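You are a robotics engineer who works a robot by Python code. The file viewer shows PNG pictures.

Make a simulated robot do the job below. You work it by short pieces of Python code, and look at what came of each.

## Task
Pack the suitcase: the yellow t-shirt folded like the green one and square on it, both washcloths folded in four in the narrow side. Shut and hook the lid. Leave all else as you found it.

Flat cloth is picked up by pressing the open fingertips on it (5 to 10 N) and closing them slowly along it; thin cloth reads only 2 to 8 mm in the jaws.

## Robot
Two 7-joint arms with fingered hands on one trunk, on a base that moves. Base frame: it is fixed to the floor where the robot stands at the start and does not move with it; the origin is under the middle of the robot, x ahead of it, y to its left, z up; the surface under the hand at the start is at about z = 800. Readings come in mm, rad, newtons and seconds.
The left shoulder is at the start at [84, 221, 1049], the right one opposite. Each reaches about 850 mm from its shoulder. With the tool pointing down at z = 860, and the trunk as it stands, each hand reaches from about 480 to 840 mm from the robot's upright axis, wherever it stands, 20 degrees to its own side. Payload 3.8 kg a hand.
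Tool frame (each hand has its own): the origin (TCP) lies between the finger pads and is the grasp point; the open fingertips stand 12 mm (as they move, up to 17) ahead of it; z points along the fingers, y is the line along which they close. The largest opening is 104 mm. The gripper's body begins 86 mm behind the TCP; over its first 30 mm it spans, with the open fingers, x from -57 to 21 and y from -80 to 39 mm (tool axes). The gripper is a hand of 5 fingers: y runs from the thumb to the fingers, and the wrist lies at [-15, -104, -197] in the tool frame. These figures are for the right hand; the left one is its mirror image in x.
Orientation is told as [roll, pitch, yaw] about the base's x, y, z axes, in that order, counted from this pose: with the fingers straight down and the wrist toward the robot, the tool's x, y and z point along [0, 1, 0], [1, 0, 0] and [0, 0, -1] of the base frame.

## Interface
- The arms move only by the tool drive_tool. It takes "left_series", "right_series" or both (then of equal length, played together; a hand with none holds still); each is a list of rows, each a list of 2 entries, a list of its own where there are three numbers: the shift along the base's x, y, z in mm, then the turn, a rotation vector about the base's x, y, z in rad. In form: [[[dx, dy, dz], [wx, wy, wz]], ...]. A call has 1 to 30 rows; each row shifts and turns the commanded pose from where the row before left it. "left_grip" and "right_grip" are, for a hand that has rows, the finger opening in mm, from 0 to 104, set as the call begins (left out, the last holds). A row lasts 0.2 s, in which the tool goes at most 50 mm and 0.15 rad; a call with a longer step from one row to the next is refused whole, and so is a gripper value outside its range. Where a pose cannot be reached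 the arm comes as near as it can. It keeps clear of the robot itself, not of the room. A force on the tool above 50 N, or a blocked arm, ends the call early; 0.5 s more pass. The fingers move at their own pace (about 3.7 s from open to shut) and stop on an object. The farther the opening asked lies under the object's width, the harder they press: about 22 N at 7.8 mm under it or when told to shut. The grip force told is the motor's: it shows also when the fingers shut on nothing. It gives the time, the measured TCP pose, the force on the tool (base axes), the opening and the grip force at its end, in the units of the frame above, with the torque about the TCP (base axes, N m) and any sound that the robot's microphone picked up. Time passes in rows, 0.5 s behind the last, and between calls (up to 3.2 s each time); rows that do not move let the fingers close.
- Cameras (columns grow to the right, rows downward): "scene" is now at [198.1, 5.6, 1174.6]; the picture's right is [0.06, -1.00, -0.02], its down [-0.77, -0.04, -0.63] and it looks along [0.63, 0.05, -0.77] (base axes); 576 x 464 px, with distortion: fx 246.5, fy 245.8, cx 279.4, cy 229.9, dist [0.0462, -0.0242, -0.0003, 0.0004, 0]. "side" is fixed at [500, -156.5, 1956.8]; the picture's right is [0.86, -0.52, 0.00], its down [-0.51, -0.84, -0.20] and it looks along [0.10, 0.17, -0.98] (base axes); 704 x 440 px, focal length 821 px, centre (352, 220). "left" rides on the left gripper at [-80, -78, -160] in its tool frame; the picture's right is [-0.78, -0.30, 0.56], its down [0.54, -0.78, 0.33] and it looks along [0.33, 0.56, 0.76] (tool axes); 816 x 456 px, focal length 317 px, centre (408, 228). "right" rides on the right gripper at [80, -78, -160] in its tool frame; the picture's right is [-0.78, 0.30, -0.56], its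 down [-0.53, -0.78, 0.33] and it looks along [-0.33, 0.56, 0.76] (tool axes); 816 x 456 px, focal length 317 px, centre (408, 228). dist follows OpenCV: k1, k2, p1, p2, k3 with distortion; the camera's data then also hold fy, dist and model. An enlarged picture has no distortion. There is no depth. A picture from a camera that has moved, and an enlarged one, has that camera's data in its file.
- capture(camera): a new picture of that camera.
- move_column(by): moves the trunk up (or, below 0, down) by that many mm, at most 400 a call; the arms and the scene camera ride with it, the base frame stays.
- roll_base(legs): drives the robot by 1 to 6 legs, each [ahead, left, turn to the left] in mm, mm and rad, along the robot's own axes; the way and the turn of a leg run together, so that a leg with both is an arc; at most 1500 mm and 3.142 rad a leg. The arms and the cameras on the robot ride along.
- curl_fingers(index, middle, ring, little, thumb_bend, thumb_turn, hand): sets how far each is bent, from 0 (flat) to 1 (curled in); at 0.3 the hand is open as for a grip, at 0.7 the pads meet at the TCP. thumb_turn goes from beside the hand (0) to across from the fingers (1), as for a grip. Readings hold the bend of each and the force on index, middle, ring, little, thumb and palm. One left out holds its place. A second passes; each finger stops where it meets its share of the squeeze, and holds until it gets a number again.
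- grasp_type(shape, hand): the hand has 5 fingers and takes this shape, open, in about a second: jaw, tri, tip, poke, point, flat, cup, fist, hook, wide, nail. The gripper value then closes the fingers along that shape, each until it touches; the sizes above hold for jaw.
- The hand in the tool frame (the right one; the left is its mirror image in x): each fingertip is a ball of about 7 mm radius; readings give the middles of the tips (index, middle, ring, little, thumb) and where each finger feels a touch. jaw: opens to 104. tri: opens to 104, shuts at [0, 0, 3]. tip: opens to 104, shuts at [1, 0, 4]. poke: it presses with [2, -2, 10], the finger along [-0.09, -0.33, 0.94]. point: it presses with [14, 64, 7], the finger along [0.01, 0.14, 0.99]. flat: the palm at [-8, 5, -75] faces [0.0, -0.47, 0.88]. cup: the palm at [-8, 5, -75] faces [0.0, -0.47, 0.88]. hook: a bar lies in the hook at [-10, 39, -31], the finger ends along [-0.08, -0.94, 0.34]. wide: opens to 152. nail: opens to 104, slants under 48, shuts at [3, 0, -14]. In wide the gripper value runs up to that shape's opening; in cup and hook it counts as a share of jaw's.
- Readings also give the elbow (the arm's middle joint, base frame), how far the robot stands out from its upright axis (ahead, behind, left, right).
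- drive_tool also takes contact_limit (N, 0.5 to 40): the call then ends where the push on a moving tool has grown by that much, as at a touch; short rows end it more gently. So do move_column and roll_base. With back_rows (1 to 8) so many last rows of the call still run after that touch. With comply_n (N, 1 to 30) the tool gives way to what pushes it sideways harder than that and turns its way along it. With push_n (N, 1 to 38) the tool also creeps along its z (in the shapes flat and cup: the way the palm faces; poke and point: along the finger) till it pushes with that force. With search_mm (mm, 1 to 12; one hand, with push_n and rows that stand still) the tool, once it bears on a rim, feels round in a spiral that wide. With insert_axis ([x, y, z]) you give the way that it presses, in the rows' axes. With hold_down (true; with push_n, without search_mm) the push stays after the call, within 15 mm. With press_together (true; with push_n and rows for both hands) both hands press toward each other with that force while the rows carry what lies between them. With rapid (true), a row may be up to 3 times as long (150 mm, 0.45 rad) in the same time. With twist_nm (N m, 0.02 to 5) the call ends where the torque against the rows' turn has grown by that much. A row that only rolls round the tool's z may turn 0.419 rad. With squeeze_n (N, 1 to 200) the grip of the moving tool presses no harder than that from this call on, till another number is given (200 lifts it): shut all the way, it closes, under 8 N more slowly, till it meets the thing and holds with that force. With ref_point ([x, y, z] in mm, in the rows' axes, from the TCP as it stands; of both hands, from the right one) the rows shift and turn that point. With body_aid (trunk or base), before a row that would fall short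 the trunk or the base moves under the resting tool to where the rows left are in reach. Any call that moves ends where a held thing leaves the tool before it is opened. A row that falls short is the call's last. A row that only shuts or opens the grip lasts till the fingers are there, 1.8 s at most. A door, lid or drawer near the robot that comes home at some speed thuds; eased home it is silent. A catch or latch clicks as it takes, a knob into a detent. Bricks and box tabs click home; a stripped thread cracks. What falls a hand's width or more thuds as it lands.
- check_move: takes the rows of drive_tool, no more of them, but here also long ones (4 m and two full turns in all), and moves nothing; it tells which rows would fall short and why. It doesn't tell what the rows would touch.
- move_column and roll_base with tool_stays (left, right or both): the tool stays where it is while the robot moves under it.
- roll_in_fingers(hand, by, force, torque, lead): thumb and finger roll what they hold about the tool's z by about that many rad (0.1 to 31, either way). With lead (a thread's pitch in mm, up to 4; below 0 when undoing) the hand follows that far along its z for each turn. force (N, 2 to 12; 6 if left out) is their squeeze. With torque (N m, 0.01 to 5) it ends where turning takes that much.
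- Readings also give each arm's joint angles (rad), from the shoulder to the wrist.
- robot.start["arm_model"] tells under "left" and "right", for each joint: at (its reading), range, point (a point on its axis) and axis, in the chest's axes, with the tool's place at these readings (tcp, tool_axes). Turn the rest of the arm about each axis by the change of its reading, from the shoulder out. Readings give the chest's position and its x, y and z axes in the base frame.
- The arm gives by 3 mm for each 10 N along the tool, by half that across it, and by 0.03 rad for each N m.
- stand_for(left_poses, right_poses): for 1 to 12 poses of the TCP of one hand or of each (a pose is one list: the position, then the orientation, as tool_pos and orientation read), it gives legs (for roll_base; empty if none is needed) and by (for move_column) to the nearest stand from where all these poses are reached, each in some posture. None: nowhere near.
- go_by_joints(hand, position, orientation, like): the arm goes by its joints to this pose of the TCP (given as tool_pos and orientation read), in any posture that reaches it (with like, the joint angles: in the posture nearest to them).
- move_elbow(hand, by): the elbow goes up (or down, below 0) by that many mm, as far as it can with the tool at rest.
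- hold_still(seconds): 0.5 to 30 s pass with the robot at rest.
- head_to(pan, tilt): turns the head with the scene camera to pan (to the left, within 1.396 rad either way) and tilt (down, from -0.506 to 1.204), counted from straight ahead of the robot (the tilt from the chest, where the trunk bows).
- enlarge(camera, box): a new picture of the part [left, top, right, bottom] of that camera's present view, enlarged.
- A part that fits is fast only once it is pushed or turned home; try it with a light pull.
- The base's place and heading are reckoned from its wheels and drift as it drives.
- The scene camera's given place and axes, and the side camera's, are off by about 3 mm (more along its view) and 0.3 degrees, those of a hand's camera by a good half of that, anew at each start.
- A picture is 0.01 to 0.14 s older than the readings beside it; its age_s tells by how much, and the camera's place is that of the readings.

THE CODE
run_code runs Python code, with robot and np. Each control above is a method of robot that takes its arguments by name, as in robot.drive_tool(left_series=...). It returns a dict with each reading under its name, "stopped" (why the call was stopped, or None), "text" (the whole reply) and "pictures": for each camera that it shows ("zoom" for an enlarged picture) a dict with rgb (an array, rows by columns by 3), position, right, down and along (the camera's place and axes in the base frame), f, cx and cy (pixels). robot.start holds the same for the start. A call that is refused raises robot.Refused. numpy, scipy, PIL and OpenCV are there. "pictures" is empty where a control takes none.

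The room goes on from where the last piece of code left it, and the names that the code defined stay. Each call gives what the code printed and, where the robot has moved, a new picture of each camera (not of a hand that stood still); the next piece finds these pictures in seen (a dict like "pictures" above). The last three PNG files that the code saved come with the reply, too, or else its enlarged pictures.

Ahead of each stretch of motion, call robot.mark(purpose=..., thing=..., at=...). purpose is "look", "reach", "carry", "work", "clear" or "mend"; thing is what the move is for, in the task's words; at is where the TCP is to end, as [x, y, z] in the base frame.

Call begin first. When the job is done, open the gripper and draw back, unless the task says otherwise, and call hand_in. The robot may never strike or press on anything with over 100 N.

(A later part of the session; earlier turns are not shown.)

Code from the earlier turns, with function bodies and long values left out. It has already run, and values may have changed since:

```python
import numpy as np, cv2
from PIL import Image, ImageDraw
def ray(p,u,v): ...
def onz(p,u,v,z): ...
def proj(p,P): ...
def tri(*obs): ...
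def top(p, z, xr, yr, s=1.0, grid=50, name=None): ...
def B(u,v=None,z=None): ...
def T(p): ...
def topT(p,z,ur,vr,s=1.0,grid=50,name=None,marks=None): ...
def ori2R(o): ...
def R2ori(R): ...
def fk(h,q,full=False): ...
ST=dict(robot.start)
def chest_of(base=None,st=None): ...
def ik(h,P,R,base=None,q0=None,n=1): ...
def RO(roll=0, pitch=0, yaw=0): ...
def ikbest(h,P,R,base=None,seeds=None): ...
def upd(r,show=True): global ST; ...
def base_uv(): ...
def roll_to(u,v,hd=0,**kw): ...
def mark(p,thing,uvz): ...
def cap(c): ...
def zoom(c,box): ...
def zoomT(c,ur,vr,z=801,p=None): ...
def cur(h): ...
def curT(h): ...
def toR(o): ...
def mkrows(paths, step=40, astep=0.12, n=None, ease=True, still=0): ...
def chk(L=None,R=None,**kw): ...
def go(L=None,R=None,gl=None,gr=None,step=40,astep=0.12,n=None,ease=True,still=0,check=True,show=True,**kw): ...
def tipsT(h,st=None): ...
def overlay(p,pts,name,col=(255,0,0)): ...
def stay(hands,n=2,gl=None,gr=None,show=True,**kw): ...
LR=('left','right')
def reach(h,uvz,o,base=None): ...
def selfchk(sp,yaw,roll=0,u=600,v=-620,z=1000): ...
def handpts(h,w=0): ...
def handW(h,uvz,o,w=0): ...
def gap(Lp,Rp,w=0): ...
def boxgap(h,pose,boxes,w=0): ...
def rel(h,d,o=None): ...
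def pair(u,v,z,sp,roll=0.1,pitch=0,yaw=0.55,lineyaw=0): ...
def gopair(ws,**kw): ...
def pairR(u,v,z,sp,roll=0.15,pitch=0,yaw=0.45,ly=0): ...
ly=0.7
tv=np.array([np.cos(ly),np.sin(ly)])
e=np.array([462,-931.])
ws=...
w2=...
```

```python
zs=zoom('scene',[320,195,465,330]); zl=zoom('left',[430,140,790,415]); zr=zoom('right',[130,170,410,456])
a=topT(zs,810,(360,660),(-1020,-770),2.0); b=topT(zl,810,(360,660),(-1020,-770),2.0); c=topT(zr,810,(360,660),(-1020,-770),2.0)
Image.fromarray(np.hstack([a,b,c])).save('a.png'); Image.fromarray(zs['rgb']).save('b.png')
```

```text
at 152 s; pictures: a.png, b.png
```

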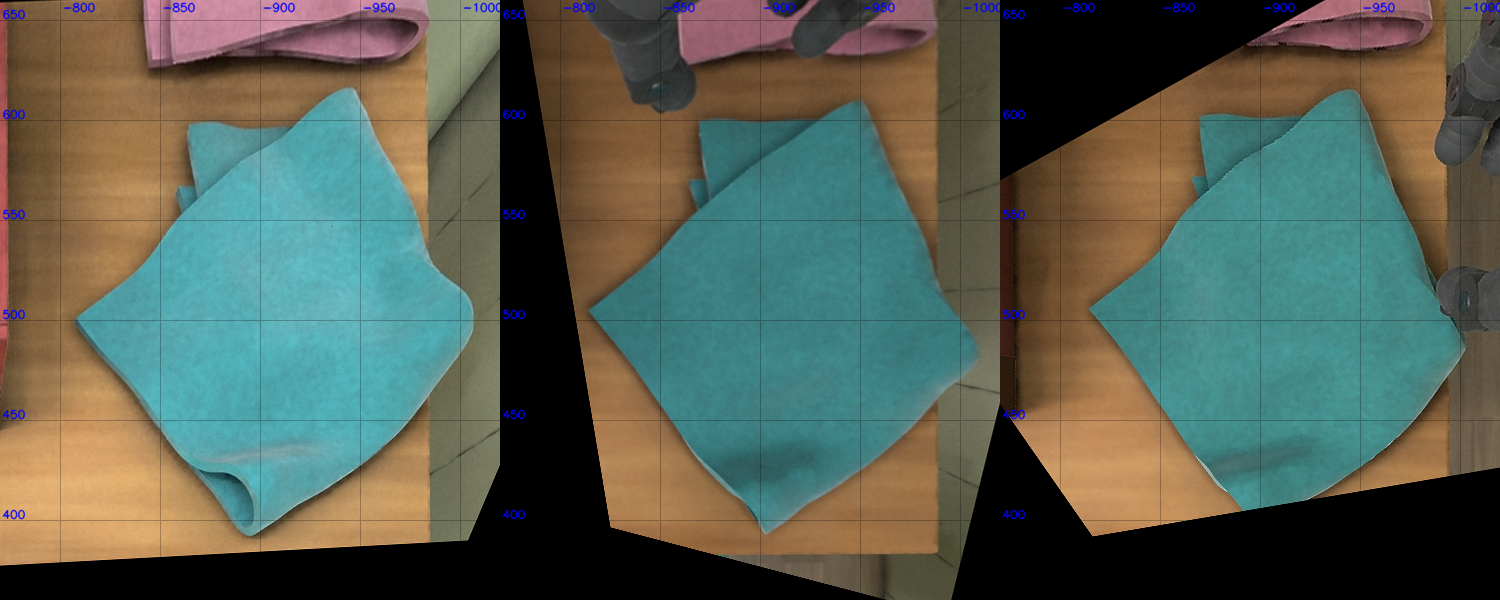

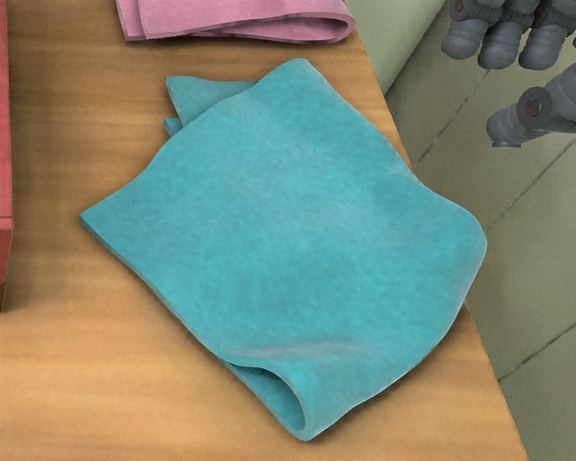

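```python
zs=zoom('scene',[310,150,425,220]); zr=zoom('right',[235,60,430,215])
a=topT(zs,810,(600,820),(-1010,-780),3.0); c=topT(zr,810,(600,820),(-1010,-780),3.0)
Image.fromarray(np.hstack([a,c])).save('a.png'); Image.fromarray(zs['rgb']).save('b.png'); Image.fromarray(zr['rgb']).save('c.png')
```

```text
at 152 s; pictures: a.png, b.png, c.png
```

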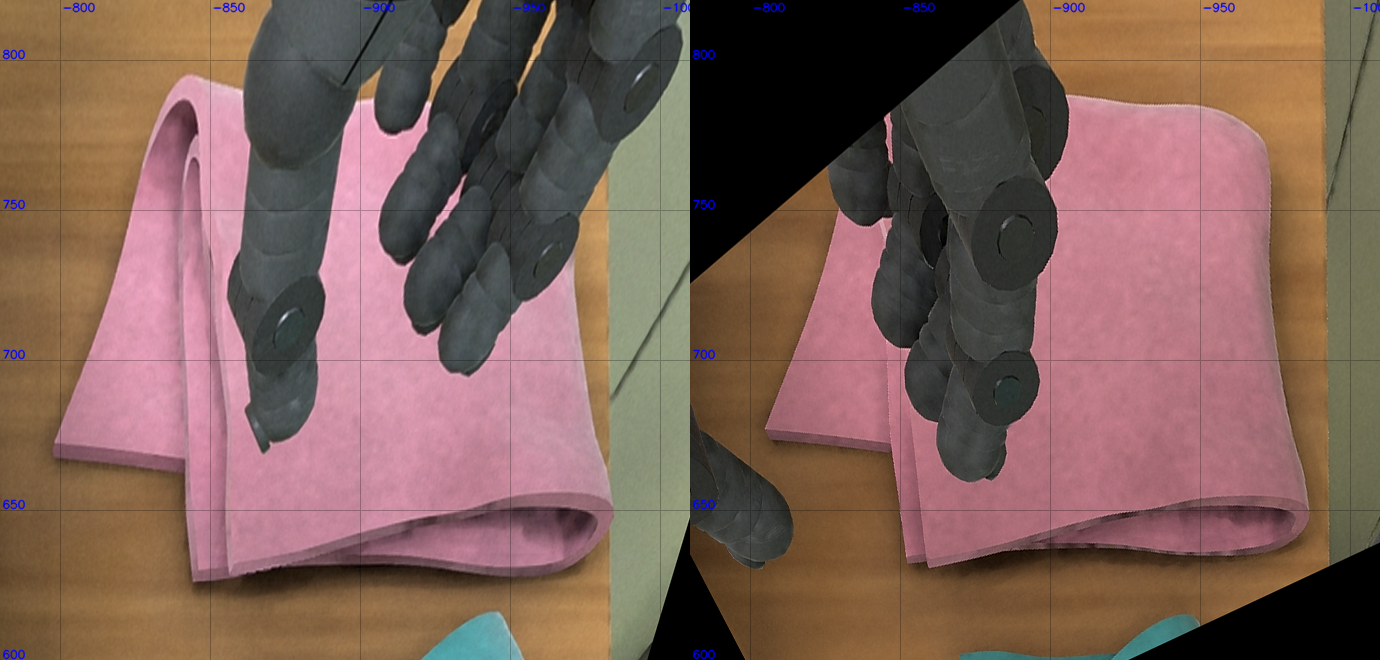

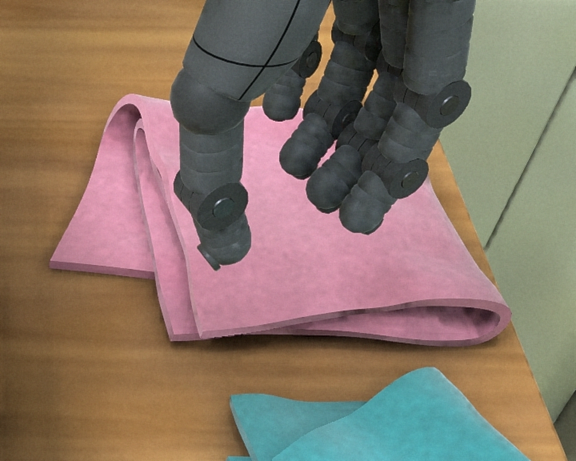

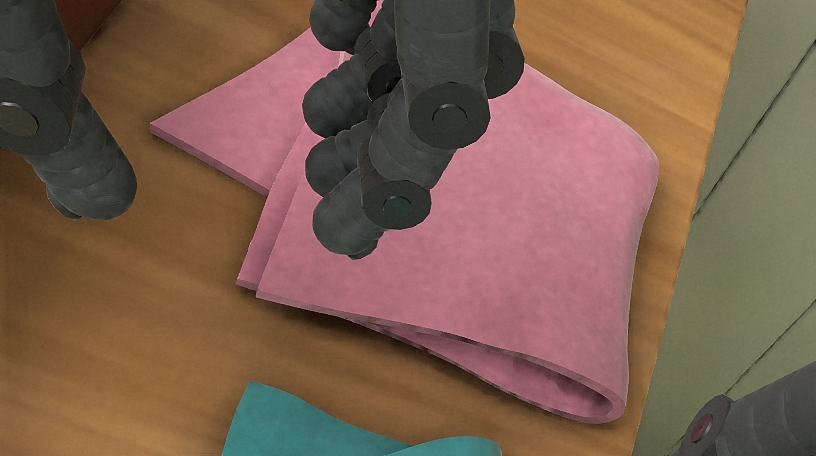

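```python
mark('reach','pink washcloth',(649,-968,818))
oL=(-0.22,-0.06,-0.33); oR=(0.22,-0.06,0.33)
print(gap(((649,-877,820),oL),((649,-966,820),oR),28))
r=go(L=[((635,-868,875),(-0.2,-0.04,-0.55)),((649,-875,845),oL),((649,-875,822),oL)],R=[((620,-978,880),(0.22,-0.03,0.22)),((649,-969,845),oR),((649,-969,822),oR)],gl=28,gr=28,step=25,show=False)
r=stay(LR,5,push_n=7)
zz=zoom('right',[280,130,520,380]); Image.fromarray(zz['rgb']).save('a.png')
r=go(L=[rel('left',(0,-1.5,0))],R=[rel('right',(0,1.5,0))],n=6,ease=False,gl=0,gr=0,push_n=7,check=False)
r=go(L=[rel('left',(10,1,60))],R=[rel('right',(10,-1,60))],step=14)
zz=zoom('right',[240,130,520,400]); Image.fromarray(zz['rgb']).save('b.png')
```

```text
15.5
t=155.6 stop=None
  l uvz=[ 648.9 -875.3  820.4] ori=[-0.22 -0.07 -0.32] F=[1.5 1.1 5.7] w=27.3 ff=0.0
  r uvz=[ 648.5 -966.8  818. ] ori=[ 0.22 -0.07  0.33] F=[ 0.3 -1.1  5.4] w=28.6 ff=0.2
  | left joints allow a turn about the tool's z of: [1.745, -1.571]
  | right joints allow a turn about the tool's z of: [0.0, -1.745]
t=158.4 stop=None
  l uvz=[ 648.6 -877.6  819.9] ori=[-0.22 -0.07 -0.33] F=[0.6 0.1 7.7] w=0.0 ff=22.2
  r uvz=[ 648.2 -965.   817.2] ori=[ 0.22 -0.07  0.33] F=[ 1.6 -0.4  6.6] w=0.0 ff=21.9
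  | left joints allow a turn about the tool's z of: [1.745, -1.571]
  | right joints allow a turn about the tool's z of: [0.0, -1.745]
t=160.1 stop=None
  l uvz=[ 658.9 -876.7  875.9] ori=[-0.22 -0.06 -0.32] F=[-0.1  0.1 -0.4] w=0.0 ff=22.2
  r uvz=[ 658.1 -966.   873.3] ori=[ 0.23 -0.06  0.33] F=[-0.2  0.5  0. ] w=0.0 ff=22.4
  | left joints allow a turn about the tool's z of: [1.745, -1.571]
  | right joints allow a turn about the tool's z of: [2.094, -1.745]
at 160 s; pictures: scene, right, left, side, a.png, b.png
```

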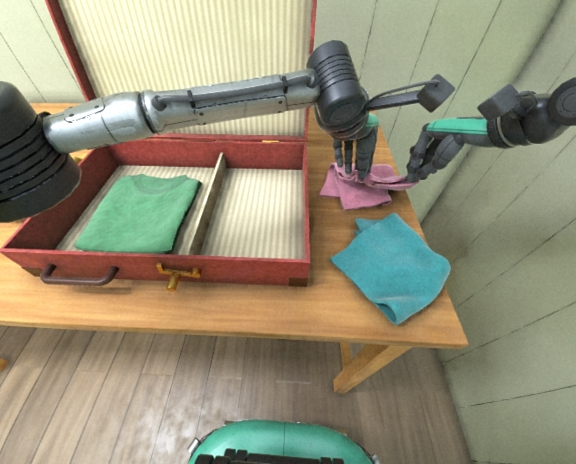

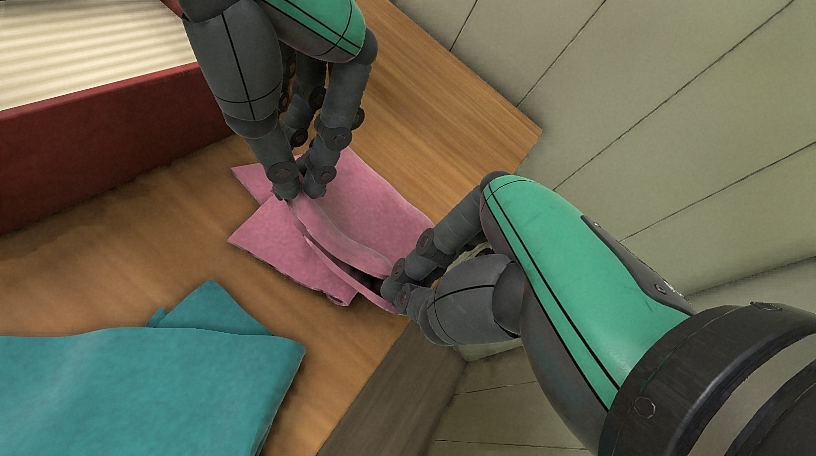

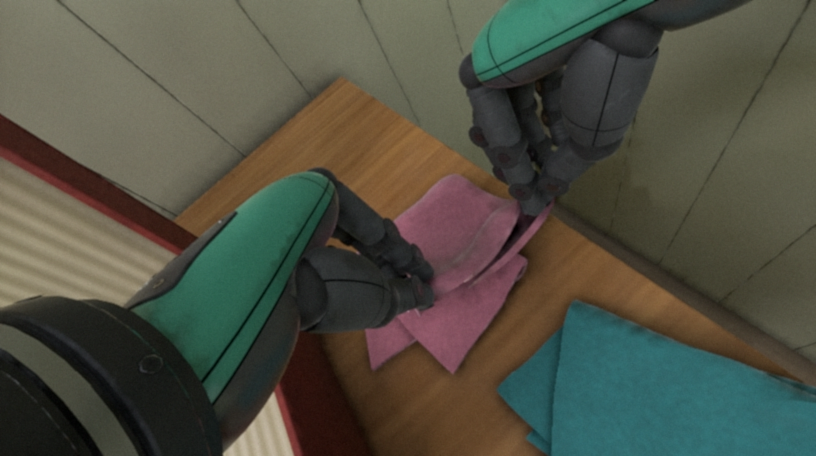

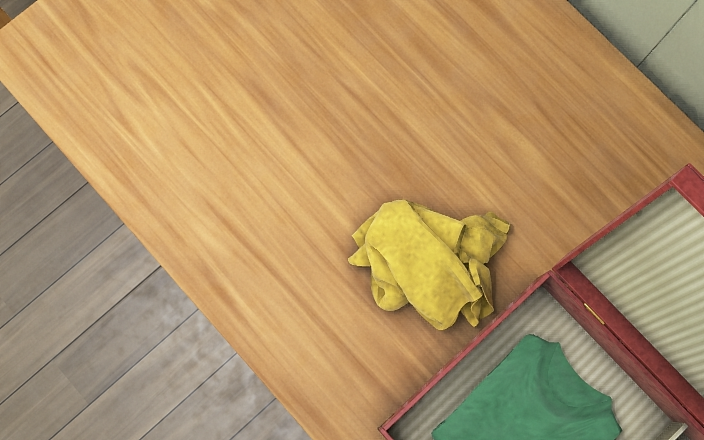

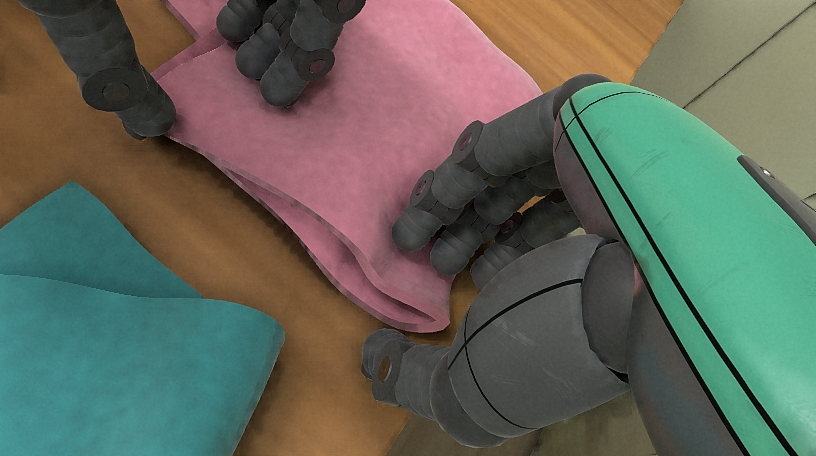

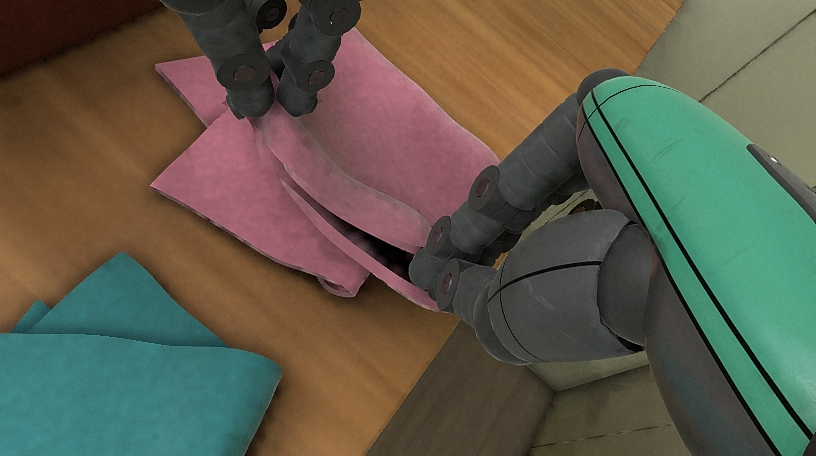

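```python
mark('carry','pink washcloth',(605,-720,1135))
ws=[pairR(690,-915,960,90,0.22,-0.05,0.35),pairR(695,-905,1080,91,0.22,-0.05,0.37),pairR(660,-850,1140,91,0.22,-0.05,0.4),pairR(610,-678,1140,91,0.2,-0.05,0.42)]
print([gap(*w) for w in ws])
r=gopair(ws,step=26,still=3)
zs=zoom('scene',[150,0,380,200])
```

```text
[16.3, 21.7, 28.2, 25.6]
Traceback (most recent call last):
  File "code56", line 5, in <module>
    r=gopair(ws,step=26,still=3)
  File "code48", line 5, in gopair
    def gopair(ws,**kw): return go(L=[w[0] for w in ws],R=[w[1] for w in ws],**kw)
                                ~~^^^^^^^^^^^^^^^^^^^^^^^^^^^^^^^^^^^^^^^^^^^^^^^^
  File "code12", line 39, in go
    if 'every row is in reach' not in t: raise RuntimeError(t)
                                         ^^^^^^^^^^^^^^^^^^^^^
RuntimeError: right hand would fall short: row 20 (row 20: joint 2 at its end (1 is at the shoulder); short by 17.0 mm and 0.0 rad; another posture of the arm reaches the last pose; with body_aid the robot looks for a place from which the rows are in reach)
left fingertips at the last pose, as now bent (base frame): [[724.0, -516.0, 1136.0], [731.0, -500.0, 1136.0], [724.0, -482.0, 1135.0], [729.0, -465.0, 1145.0], [713.0, -507.0, 1136.0]]
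right fingertips at the last pose, as now bent (base frame): [[728.0, -595.0, 1138.0], [746.0, -601.0, 1136.0], [749.0, -620.0, 1136.0], [760.0, -633.0, 1145.0], [733.0, -601.0, 1138.0]]
at 160 s; pictures: scene, side
```

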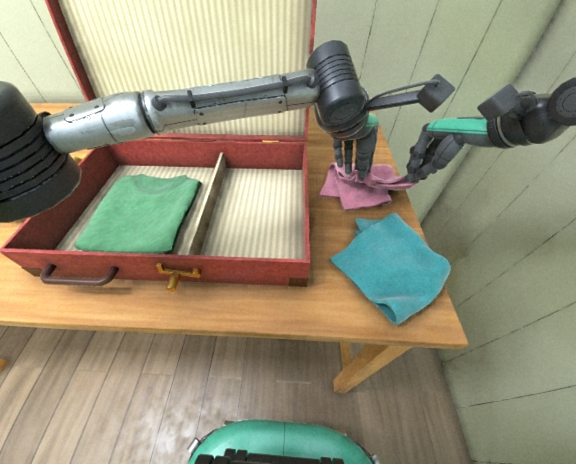

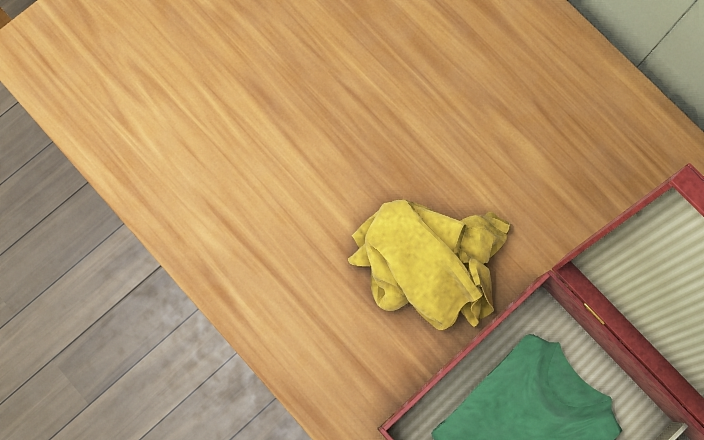

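```python
print(ST['left_joint angles'],T(ST['left_elbow'])); print(ST['right_joint angles'],T(ST['right_elbow']))
for pitch in (-0.05,-0.3,-0.5):
    ws=[pairR(690,-915,960,90,0.22,-0.05,0.35),pairR(695,-905,1080,91,0.22,pitch/2,0.37),pairR(660,-850,1138,91,0.22,pitch,0.4),pairR(610,-678,1138,91,0.2,pitch,0.42)]
    chk(L=[w[0] for w in ws],R=[w[1] for w in ws],step=26)
```

```text
[1.829, 0.248, -1.546, 1.506, 1.058, -1.04, 1.138] [ 439.03957176 -482.02619683 1050.8       ]
[-0.504, 2.176, 0.562, 1.812, 2.009, -0.464, 0.241] [  288.19487372 -1198.57437181  1162.9       ]
rows 20 right hand would fall short: row 19, 20 (row 19: joint 2 at its end (1 is at the shoulder); short by 4.0 mm and 0.0 rad; another posture of the arm reaches the last pose; with body_aid the robot looks for a place from which the rows are in reach)
rows 20 every row is in reach
rows 20 every row is in reach
at 160 s; pictures: scene, side
```

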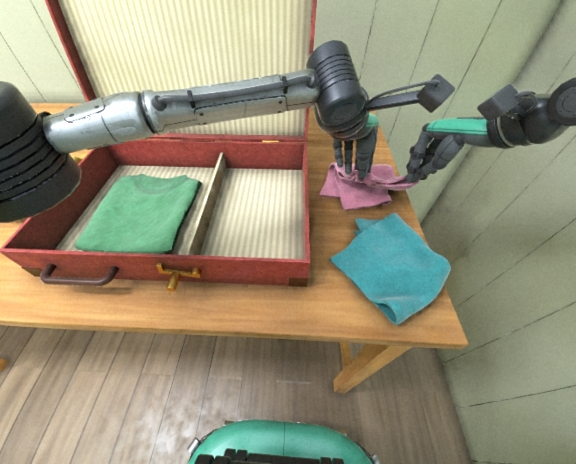

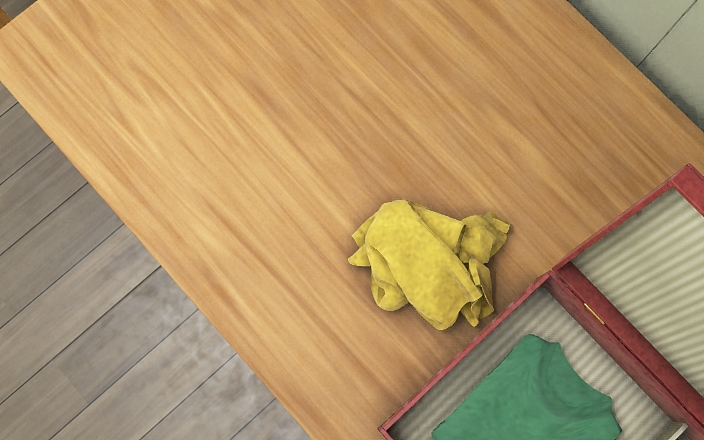

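```python
pitch=-0.3
ws=[pairR(690,-915,960,90,0.22,-0.08,0.35),pairR(695,-905,1080,91,0.22,-0.2,0.37),pairR(665,-850,1138,91,0.22,pitch,0.4),pairR(615,-678,1138,91,0.2,pitch,0.42)]
r=gopair(ws,step=26,still=3)
zs=zoom('scene',[150,0,380,200])
```

```text
t=165.1 stop=None
  l uvz=[ 615.3 -631.5 1137.6] ori=[-0.06 -0.35 -0.45] F=[0.1 0.4 0. ] w=0.0 ff=21.5
  r uvz=[ 615.  -722.8 1137.4] ori=[ 0.05 -0.36  0.44] F=[-0.3  0.3  0. ] w=0.0 ff=22.0
  | left joints allow a turn about the tool's z of: [2.269, -2.967]
  | right joints allow a turn about the tool's z of: [0.0, -0.873]
at 165 s; pictures: scene, right, left, side, 248_zoom.png
```

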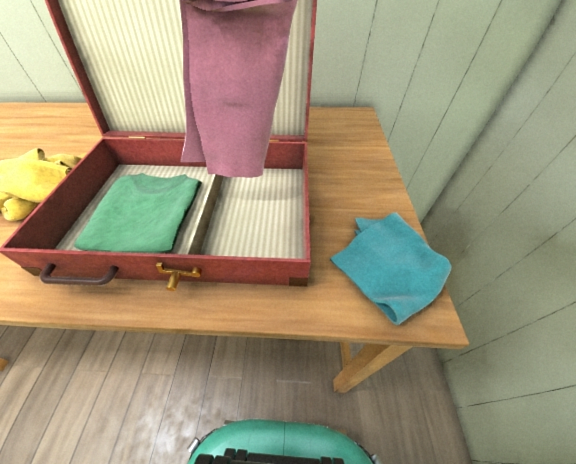

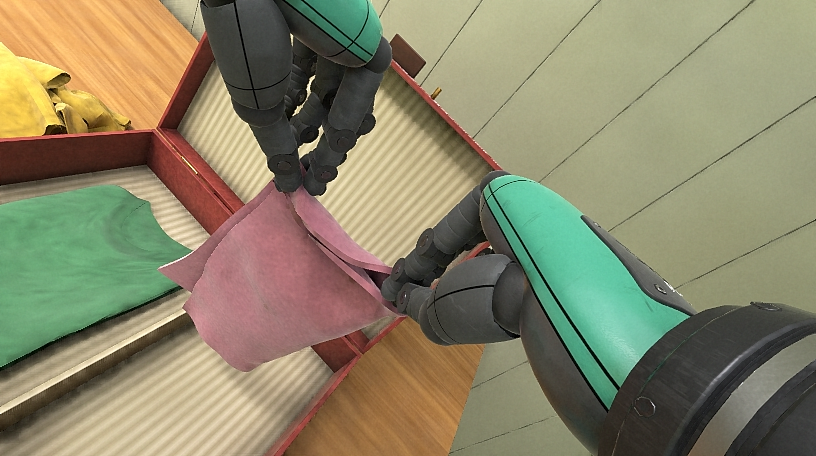

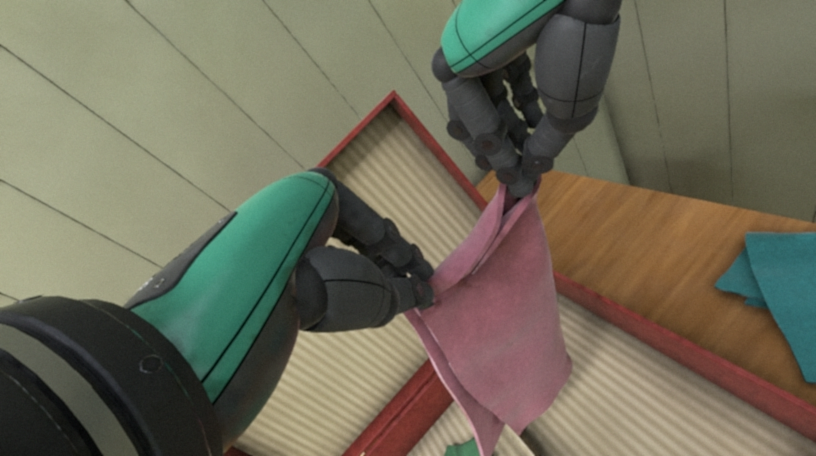

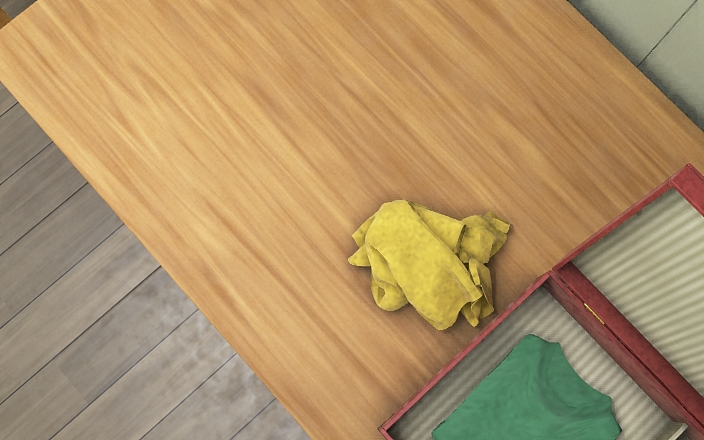

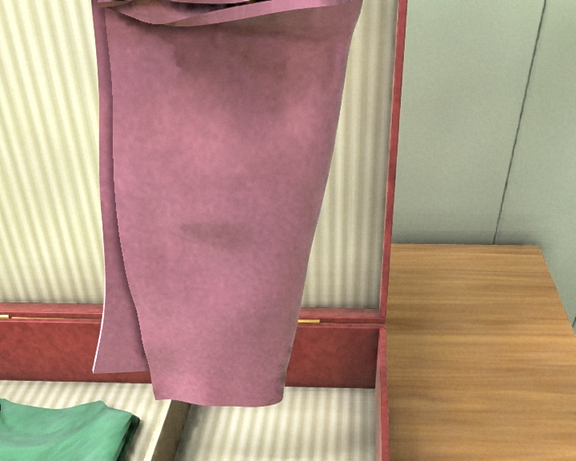

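```python
sc=seen['scene'];rc=seen['right'];lc=seen['left']
for n,o in dict(nearcorner=[(zs,153,399),(rc,183,307),(lc,519,435)],farcorner=[(zs,93,373),(rc,159,269)],F2=[(zs,280,403),(rc,247,371),(lc,571,367)]).items():
    X,e=tri(*o); print(n,T(X).round(1),e)
zc=zoom('scene',[180,130,330,290])
a=topT(zc,808,(430,790),(-800,-540),2.0); b=topT(zc,875,(430,790),(-800,-540),2.0); c=topT(rc,875,(430,790),(-800,-540),2.0); d=topT(rc,853,(430,790),(-800,-540),2.0)
Image.fromarray(np.hstack([a,b,d])).save('a.png')
```

```text
nearcorner [ 619.3 -586.8  894.5] [3.6, 0.2, 3.8]
farcorner [ 614.6 -546.3  919.2] [1.1, 1.1]
F2 [ 630.8 -680.3  882.5] [0.4, 0.8, 1.0]
at 167 s; pictures: a.png
```

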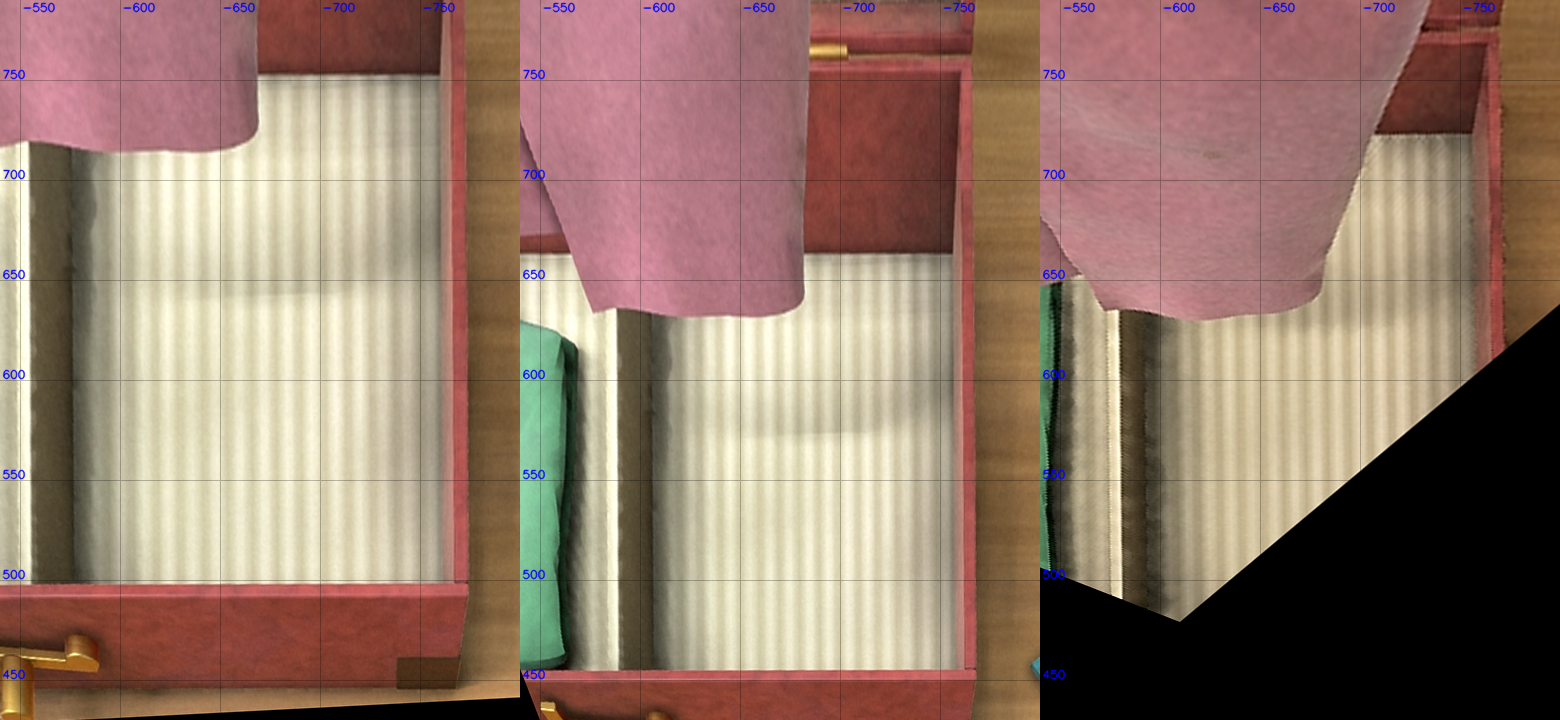

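```python
mark('mend','pink washcloth',(720,130,1100))
r=upd(robot.move_column(by=30))
r=roll_to(60,120)
print(ST['chest position'],ST['chest axes'],ST['trunk travel left (down, up)'])
```

```text
t=167.9 stop=None
  l uvz=[ 617.1 -632.  1166.1] ori=[-0.06 -0.36 -0.44] F=[ 0.3  0.5 -0.2] w=0.0 ff=22.2
  r uvz=[ 616.5 -723.2 1166. ] ori=[ 0.06 -0.35  0.44] F=[-0.3  0.4 -0.3] w=0.0 ff=22.2
t=173.1 stop=None
  l uvz=[ 619.9  247.2 1167.4] ori=[-0.06 -0.36 -0.44] F=[-0.1  0.1 -0.3] w=0.0 ff=21.8
  r uvz=[ 619.2  155.9 1167.2] ori=[ 0.05 -0.36  0.44] F=[0.1 0.4 0.1] w=0.0 ff=22.6
base (array([ 67.9, 132.1]), 0.001)
[74.7, 148.7, 1094.5] [[0.96, 0.1826, -0.2124], [-0.1867, 0.9824, 0.0007], [0.2088, 0.039, 0.9772]] [-171.0, 286.0]
at 173 s; pictures: scene, right, left, side
```

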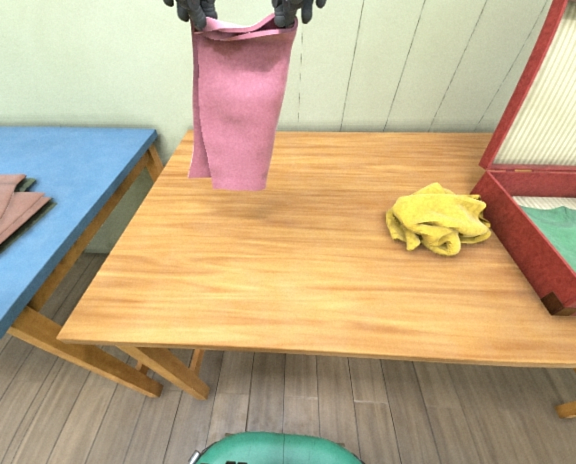

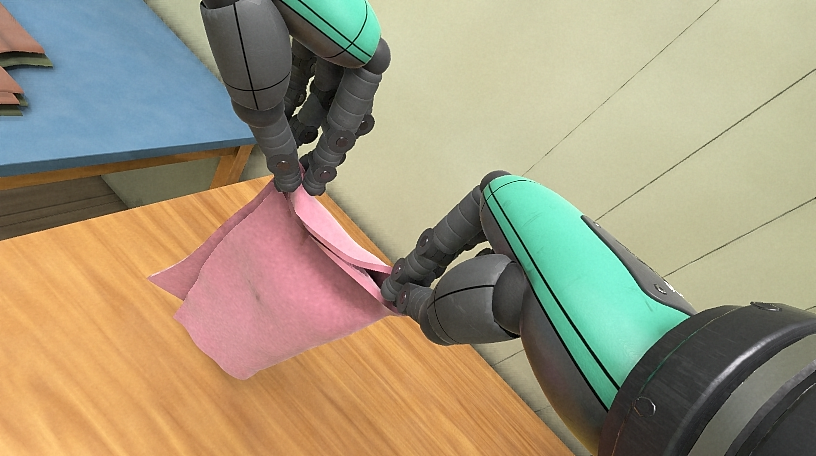

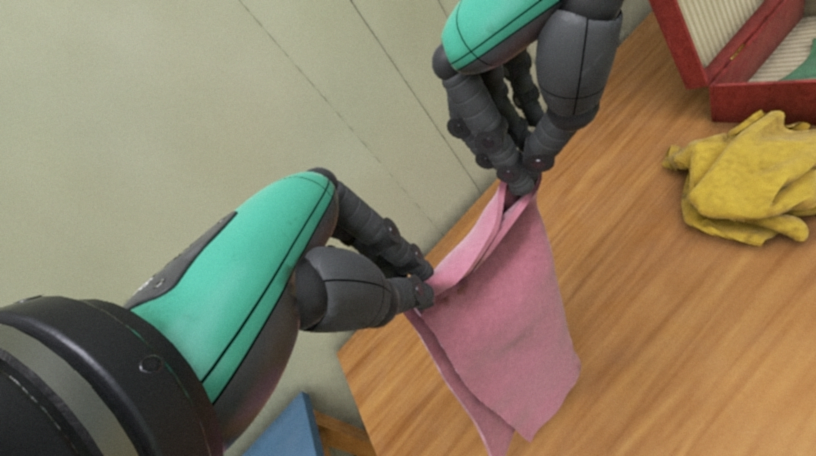

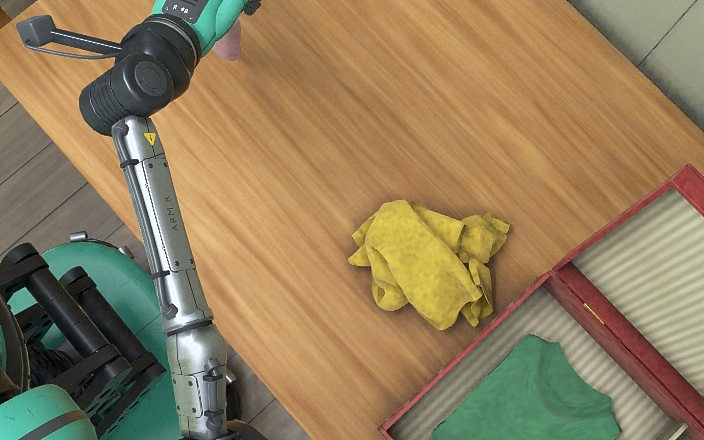

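```python
ws=[pairR(700,150,1115,91,0.2,-0.3,0.42),pairR(750,130,1058,91,0.2,-0.3,0.42),pairR(720,130,1020,91,0.2,-0.28,0.42),pairR(640,130,930,91,0.2,-0.2,0.42),pairR(560,130,850,91,0.2,-0.12,0.42),pairR(515,130,826,91,0.2,-0.1,0.42)]
r=gopair(ws,step=32)
r=gopair([pairR(512,130,829,93,0.2,-0.1,0.42)],gl=24,gr=24,n=5,ease=False,show=False)
r=go(L=[((507,185,865),None),((560,290,920),(0,0,-0.2))],R=[((507,78,865),None),((560,30,920),(0,0,0.2))],gl=30,gr=30)
print(ST['right_joint angles'],ST['left_joint angles'])
```

```text
t=177.7 stop=None
  l uvz=[514.9 176.6 826.9] ori=[-0.14 -0.17 -0.42] F=[0.2 0.6 0.2] w=0.0 ff=22.3
  r uvz=[515.3  85.5 826.5] ori=[ 0.14 -0.17  0.42] F=[-0.   0.4 -0.2] w=0.0 ff=21.7
  | left joints allow a turn about the tool's z of: [3.84, -1.047]
  | right joints allow a turn about the tool's z of: [0.873, -2.269]
t=181.1 stop=None
  l uvz=[559.8 290.4 920.6] ori=[-0.  -0.  -0.2] F=[-0.1  0.1  0.1] w=28.1 ff=0.0
  r uvz=[559.8  29.7 919.7] ori=[0.  0.  0.2] F=[-0.   0.4 -0.7] w=29.7 ff=0.1
  | left joints allow a turn about the tool's z of: [3.665, -2.443]
  | right joints allow a turn about the tool's z of: [0.873, -2.269]
[-0.545, 2.381, 0.822, 2.211, 1.29, -0.878, 1.318] [1.206, 1.012, -0.846, 2.248, 0.972, -1.491, 0.833]
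at 181 s; pictures: scene, right, left, side
```

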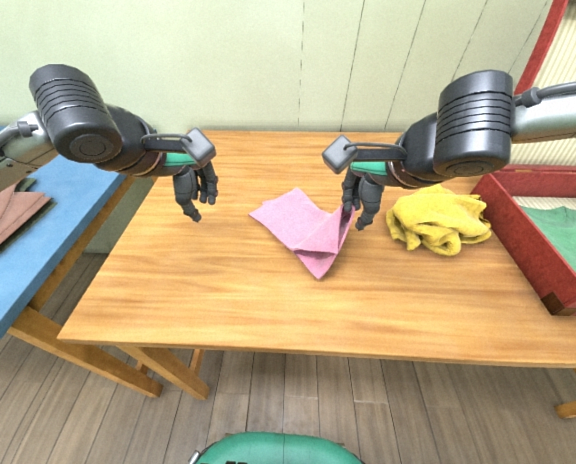

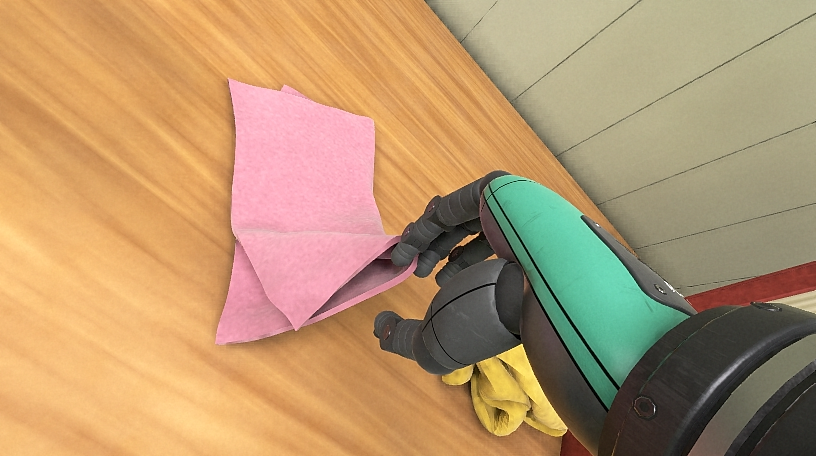

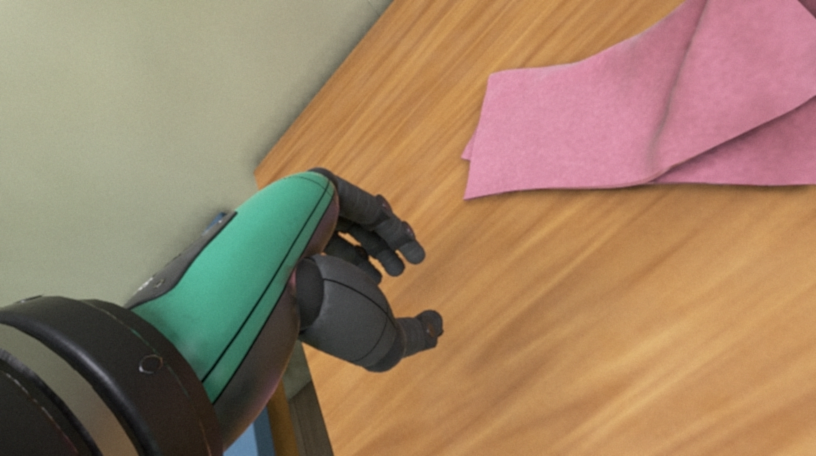

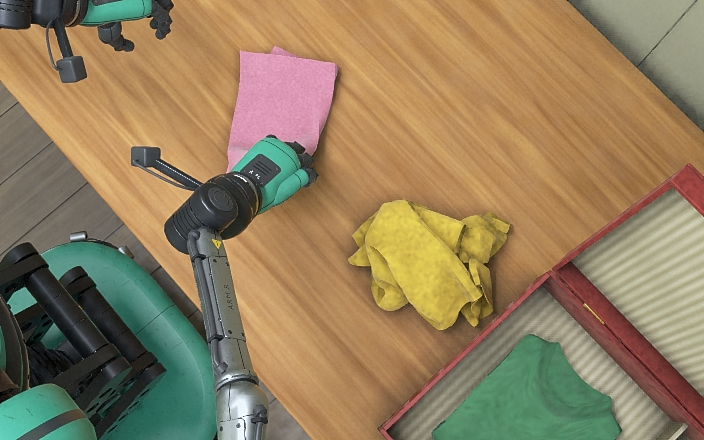

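```python
zr=zoom('right',[330,190,490,330]); zs=zoom('scene',[310,170,390,260]); print(ST['right_fingertips'],ST['right_finger forces'])
```

```text
[[5.9, 21.5, 3.2], [-9.5, 23.0, 4.4], [-27.3, 23.3, -0.1], [-42.3, 25.7, -12.1], [-0.4, -22.0, 2.7]] [0.1, 0.0, 0.1, 0.0, 0.1, 0.0]
at 181 s; pictures: 261_zoom.png, 262_zoom.png
```

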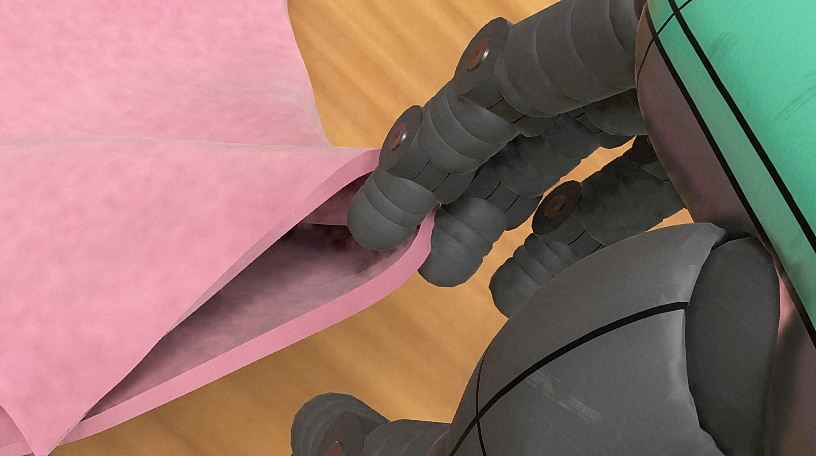

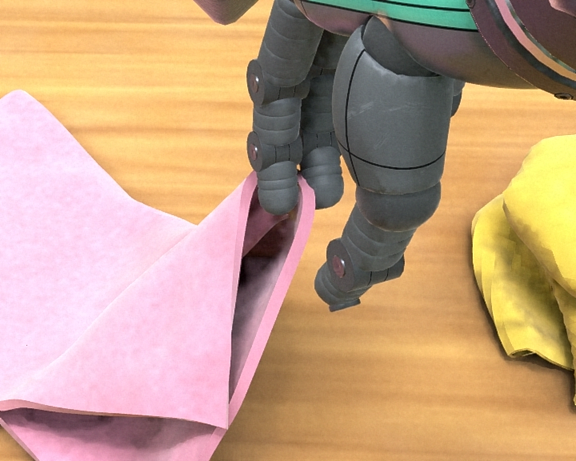

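```python
print(ST['right_bend'])
mark('mend','pink washcloth',(560,30,920))
r=upd(robot.curl_fingers(hand='right',index=0.3))
zs=zoom('scene',[235,170,390,290])
sd=cap('side'); topT(sd,804,(450,800),(-50,300),2.2,name='a.png'); Image.fromarray(zs['rgb']).save('b.png')
```

```text
[0.59, 0.58, 0.59, 0.58, 0.59, 1.0]
t=182.5 stop=None
  l uvz=[559.8 290.1 920.3] ori=[-0.   -0.   -0.21] F=[-0.2  0.6  0.2] w=28.1 ff=0.1
  r uvz=[559.8  29.9 919.7] ori=[0.  0.  0.2] F=[-0.1  0.3 -0.4] w=52.6 ff=0.2
at 182 s; pictures: scene, right, side, a.png, b.png
```

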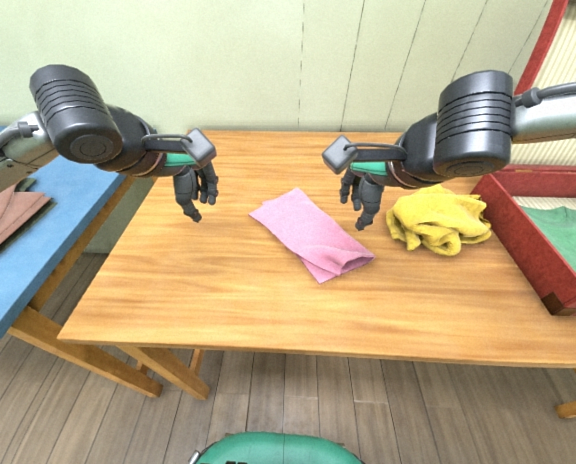

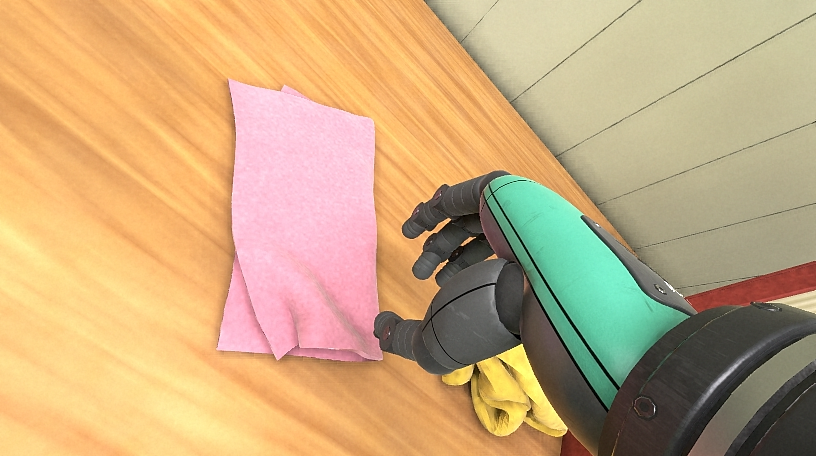

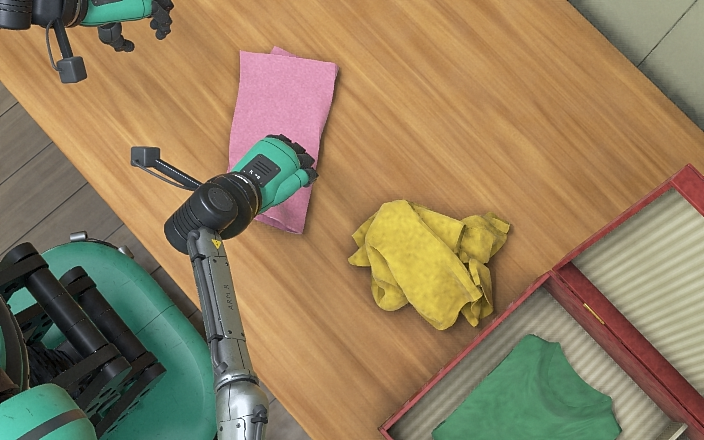

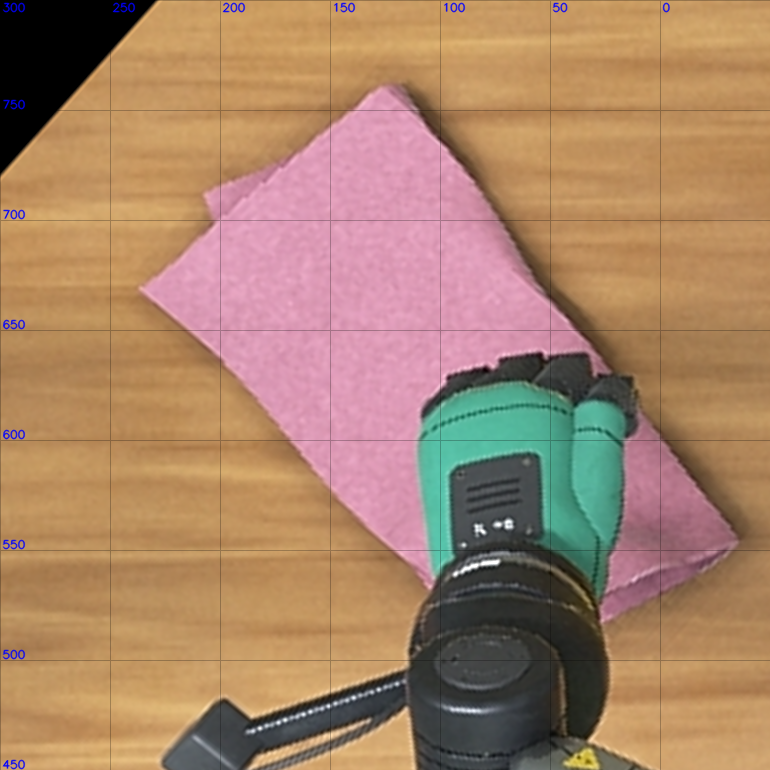

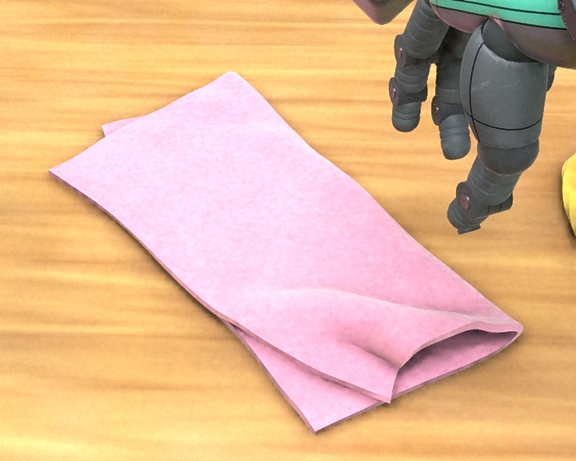

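```python
rc=cap('right'); lc=cap('left'); sc=cap('scene')
print('outer',[T(onz(*o,804)).round(0) for o in ((rc,229,79),(lc,465,199),(sc,248,214),(sd,240,51))])
print('inner',[T(onz(*o,803)).round(0) for o in ((rc,283,85),(lc,462,157),(sc,263,202),(sd,276,47))])
print('F2',[T(onz(*o,806)).round(0) for o in ((rc,373,118),(lc,490,73),(sc,297,187),(sd,338,65))])
print('near inner',[T(onz(*o,804)).round(0) for o in ((rc,217,350),(sc,320,283))])
QN={'right':[1.29,1.01,-0.71,2.3,1.07,-1.72,1.0],'left':[1.29,1.01,-0.71,2.3,1.07,-1.72,1.0]}
def byjoints(h,uvz,o,q0=None):
    q,ep,er=ik(h,B(uvz),toR(o),q0=q0 or QN[h]); print('like',q.round(2),round(ep,1),round(er,3))
    r=upd(robot.go_by_joints(hand=h,position=B(uvz).tolist(),orientation=R2ori(toR(o)).tolist(),like=q.tolist())); print(ST[h+'_joint angles']); return r
```

```text
outer [array([668., 242., 804.]), array([664., 236., 804.]), array([666., 246., 804.]), array([668., 235., 804.])]
inner [array([711., 215., 803.]), array([710., 206., 803.]), array([712., 215., 803.]), array([713., 204., 803.])]
F2 [array([772., 130., 806.]), array([770., 115., 806.]), array([773., 131., 806.]), array([762., 120., 806.])]
near inner [array([488.,  80., 804.]), array([488.,  83., 804.])]
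at 182 s; pictures: none, as the robot has not moved
```

```python
mark('reach','pink washcloth',(659,216,820))
r=byjoints('right',(600,70,925),(0,0,0.6))
r=go(L=[((620,350,915),(0,0,-0.55)),((670,370,890),(0,0,-0.85))],R=[((650,195,870),(0,0,0.74)),((659,216,835),(0,0,0.74))],gl=28,gr=28,step=30)
```

```text
like [ 1.3   0.69 -0.91  1.97  1.04 -1.43  0.46] 0.0 0.0
t=186.2 stop=None
  l uvz=[559.8 290.1 920.6] ori=[-0.   -0.   -0.21] F=[0.2 0.5 0.3] w=28.1 ff=0.2
  r uvz=[600.1  70.5 924.3] ori=[0.  0.  0.6] F=[-0.2  0.1 -0.3] w=62.4 ff=0.2
[1.276, 0.679, -0.89, 1.969, 1.021, -1.442, 0.449]
t=188.5 stop=None
  l uvz=[670.6 370.  890.1] ori=[ 0.   -0.   -0.84] F=[-0.2  0.5  0. ] w=27.3 ff=0.0
  r uvz=[659.  215.7 835.6] ori=[0.   0.   0.74] F=[-0.1  0.4  0.1] w=27.9 ff=0.1
  | left joints allow a turn about the tool's z of: [1.396, -3.491]
  | right joints allow a turn about the tool's z of: [1.745, -1.222]
at 188 s; pictures: scene, right, left, side
```

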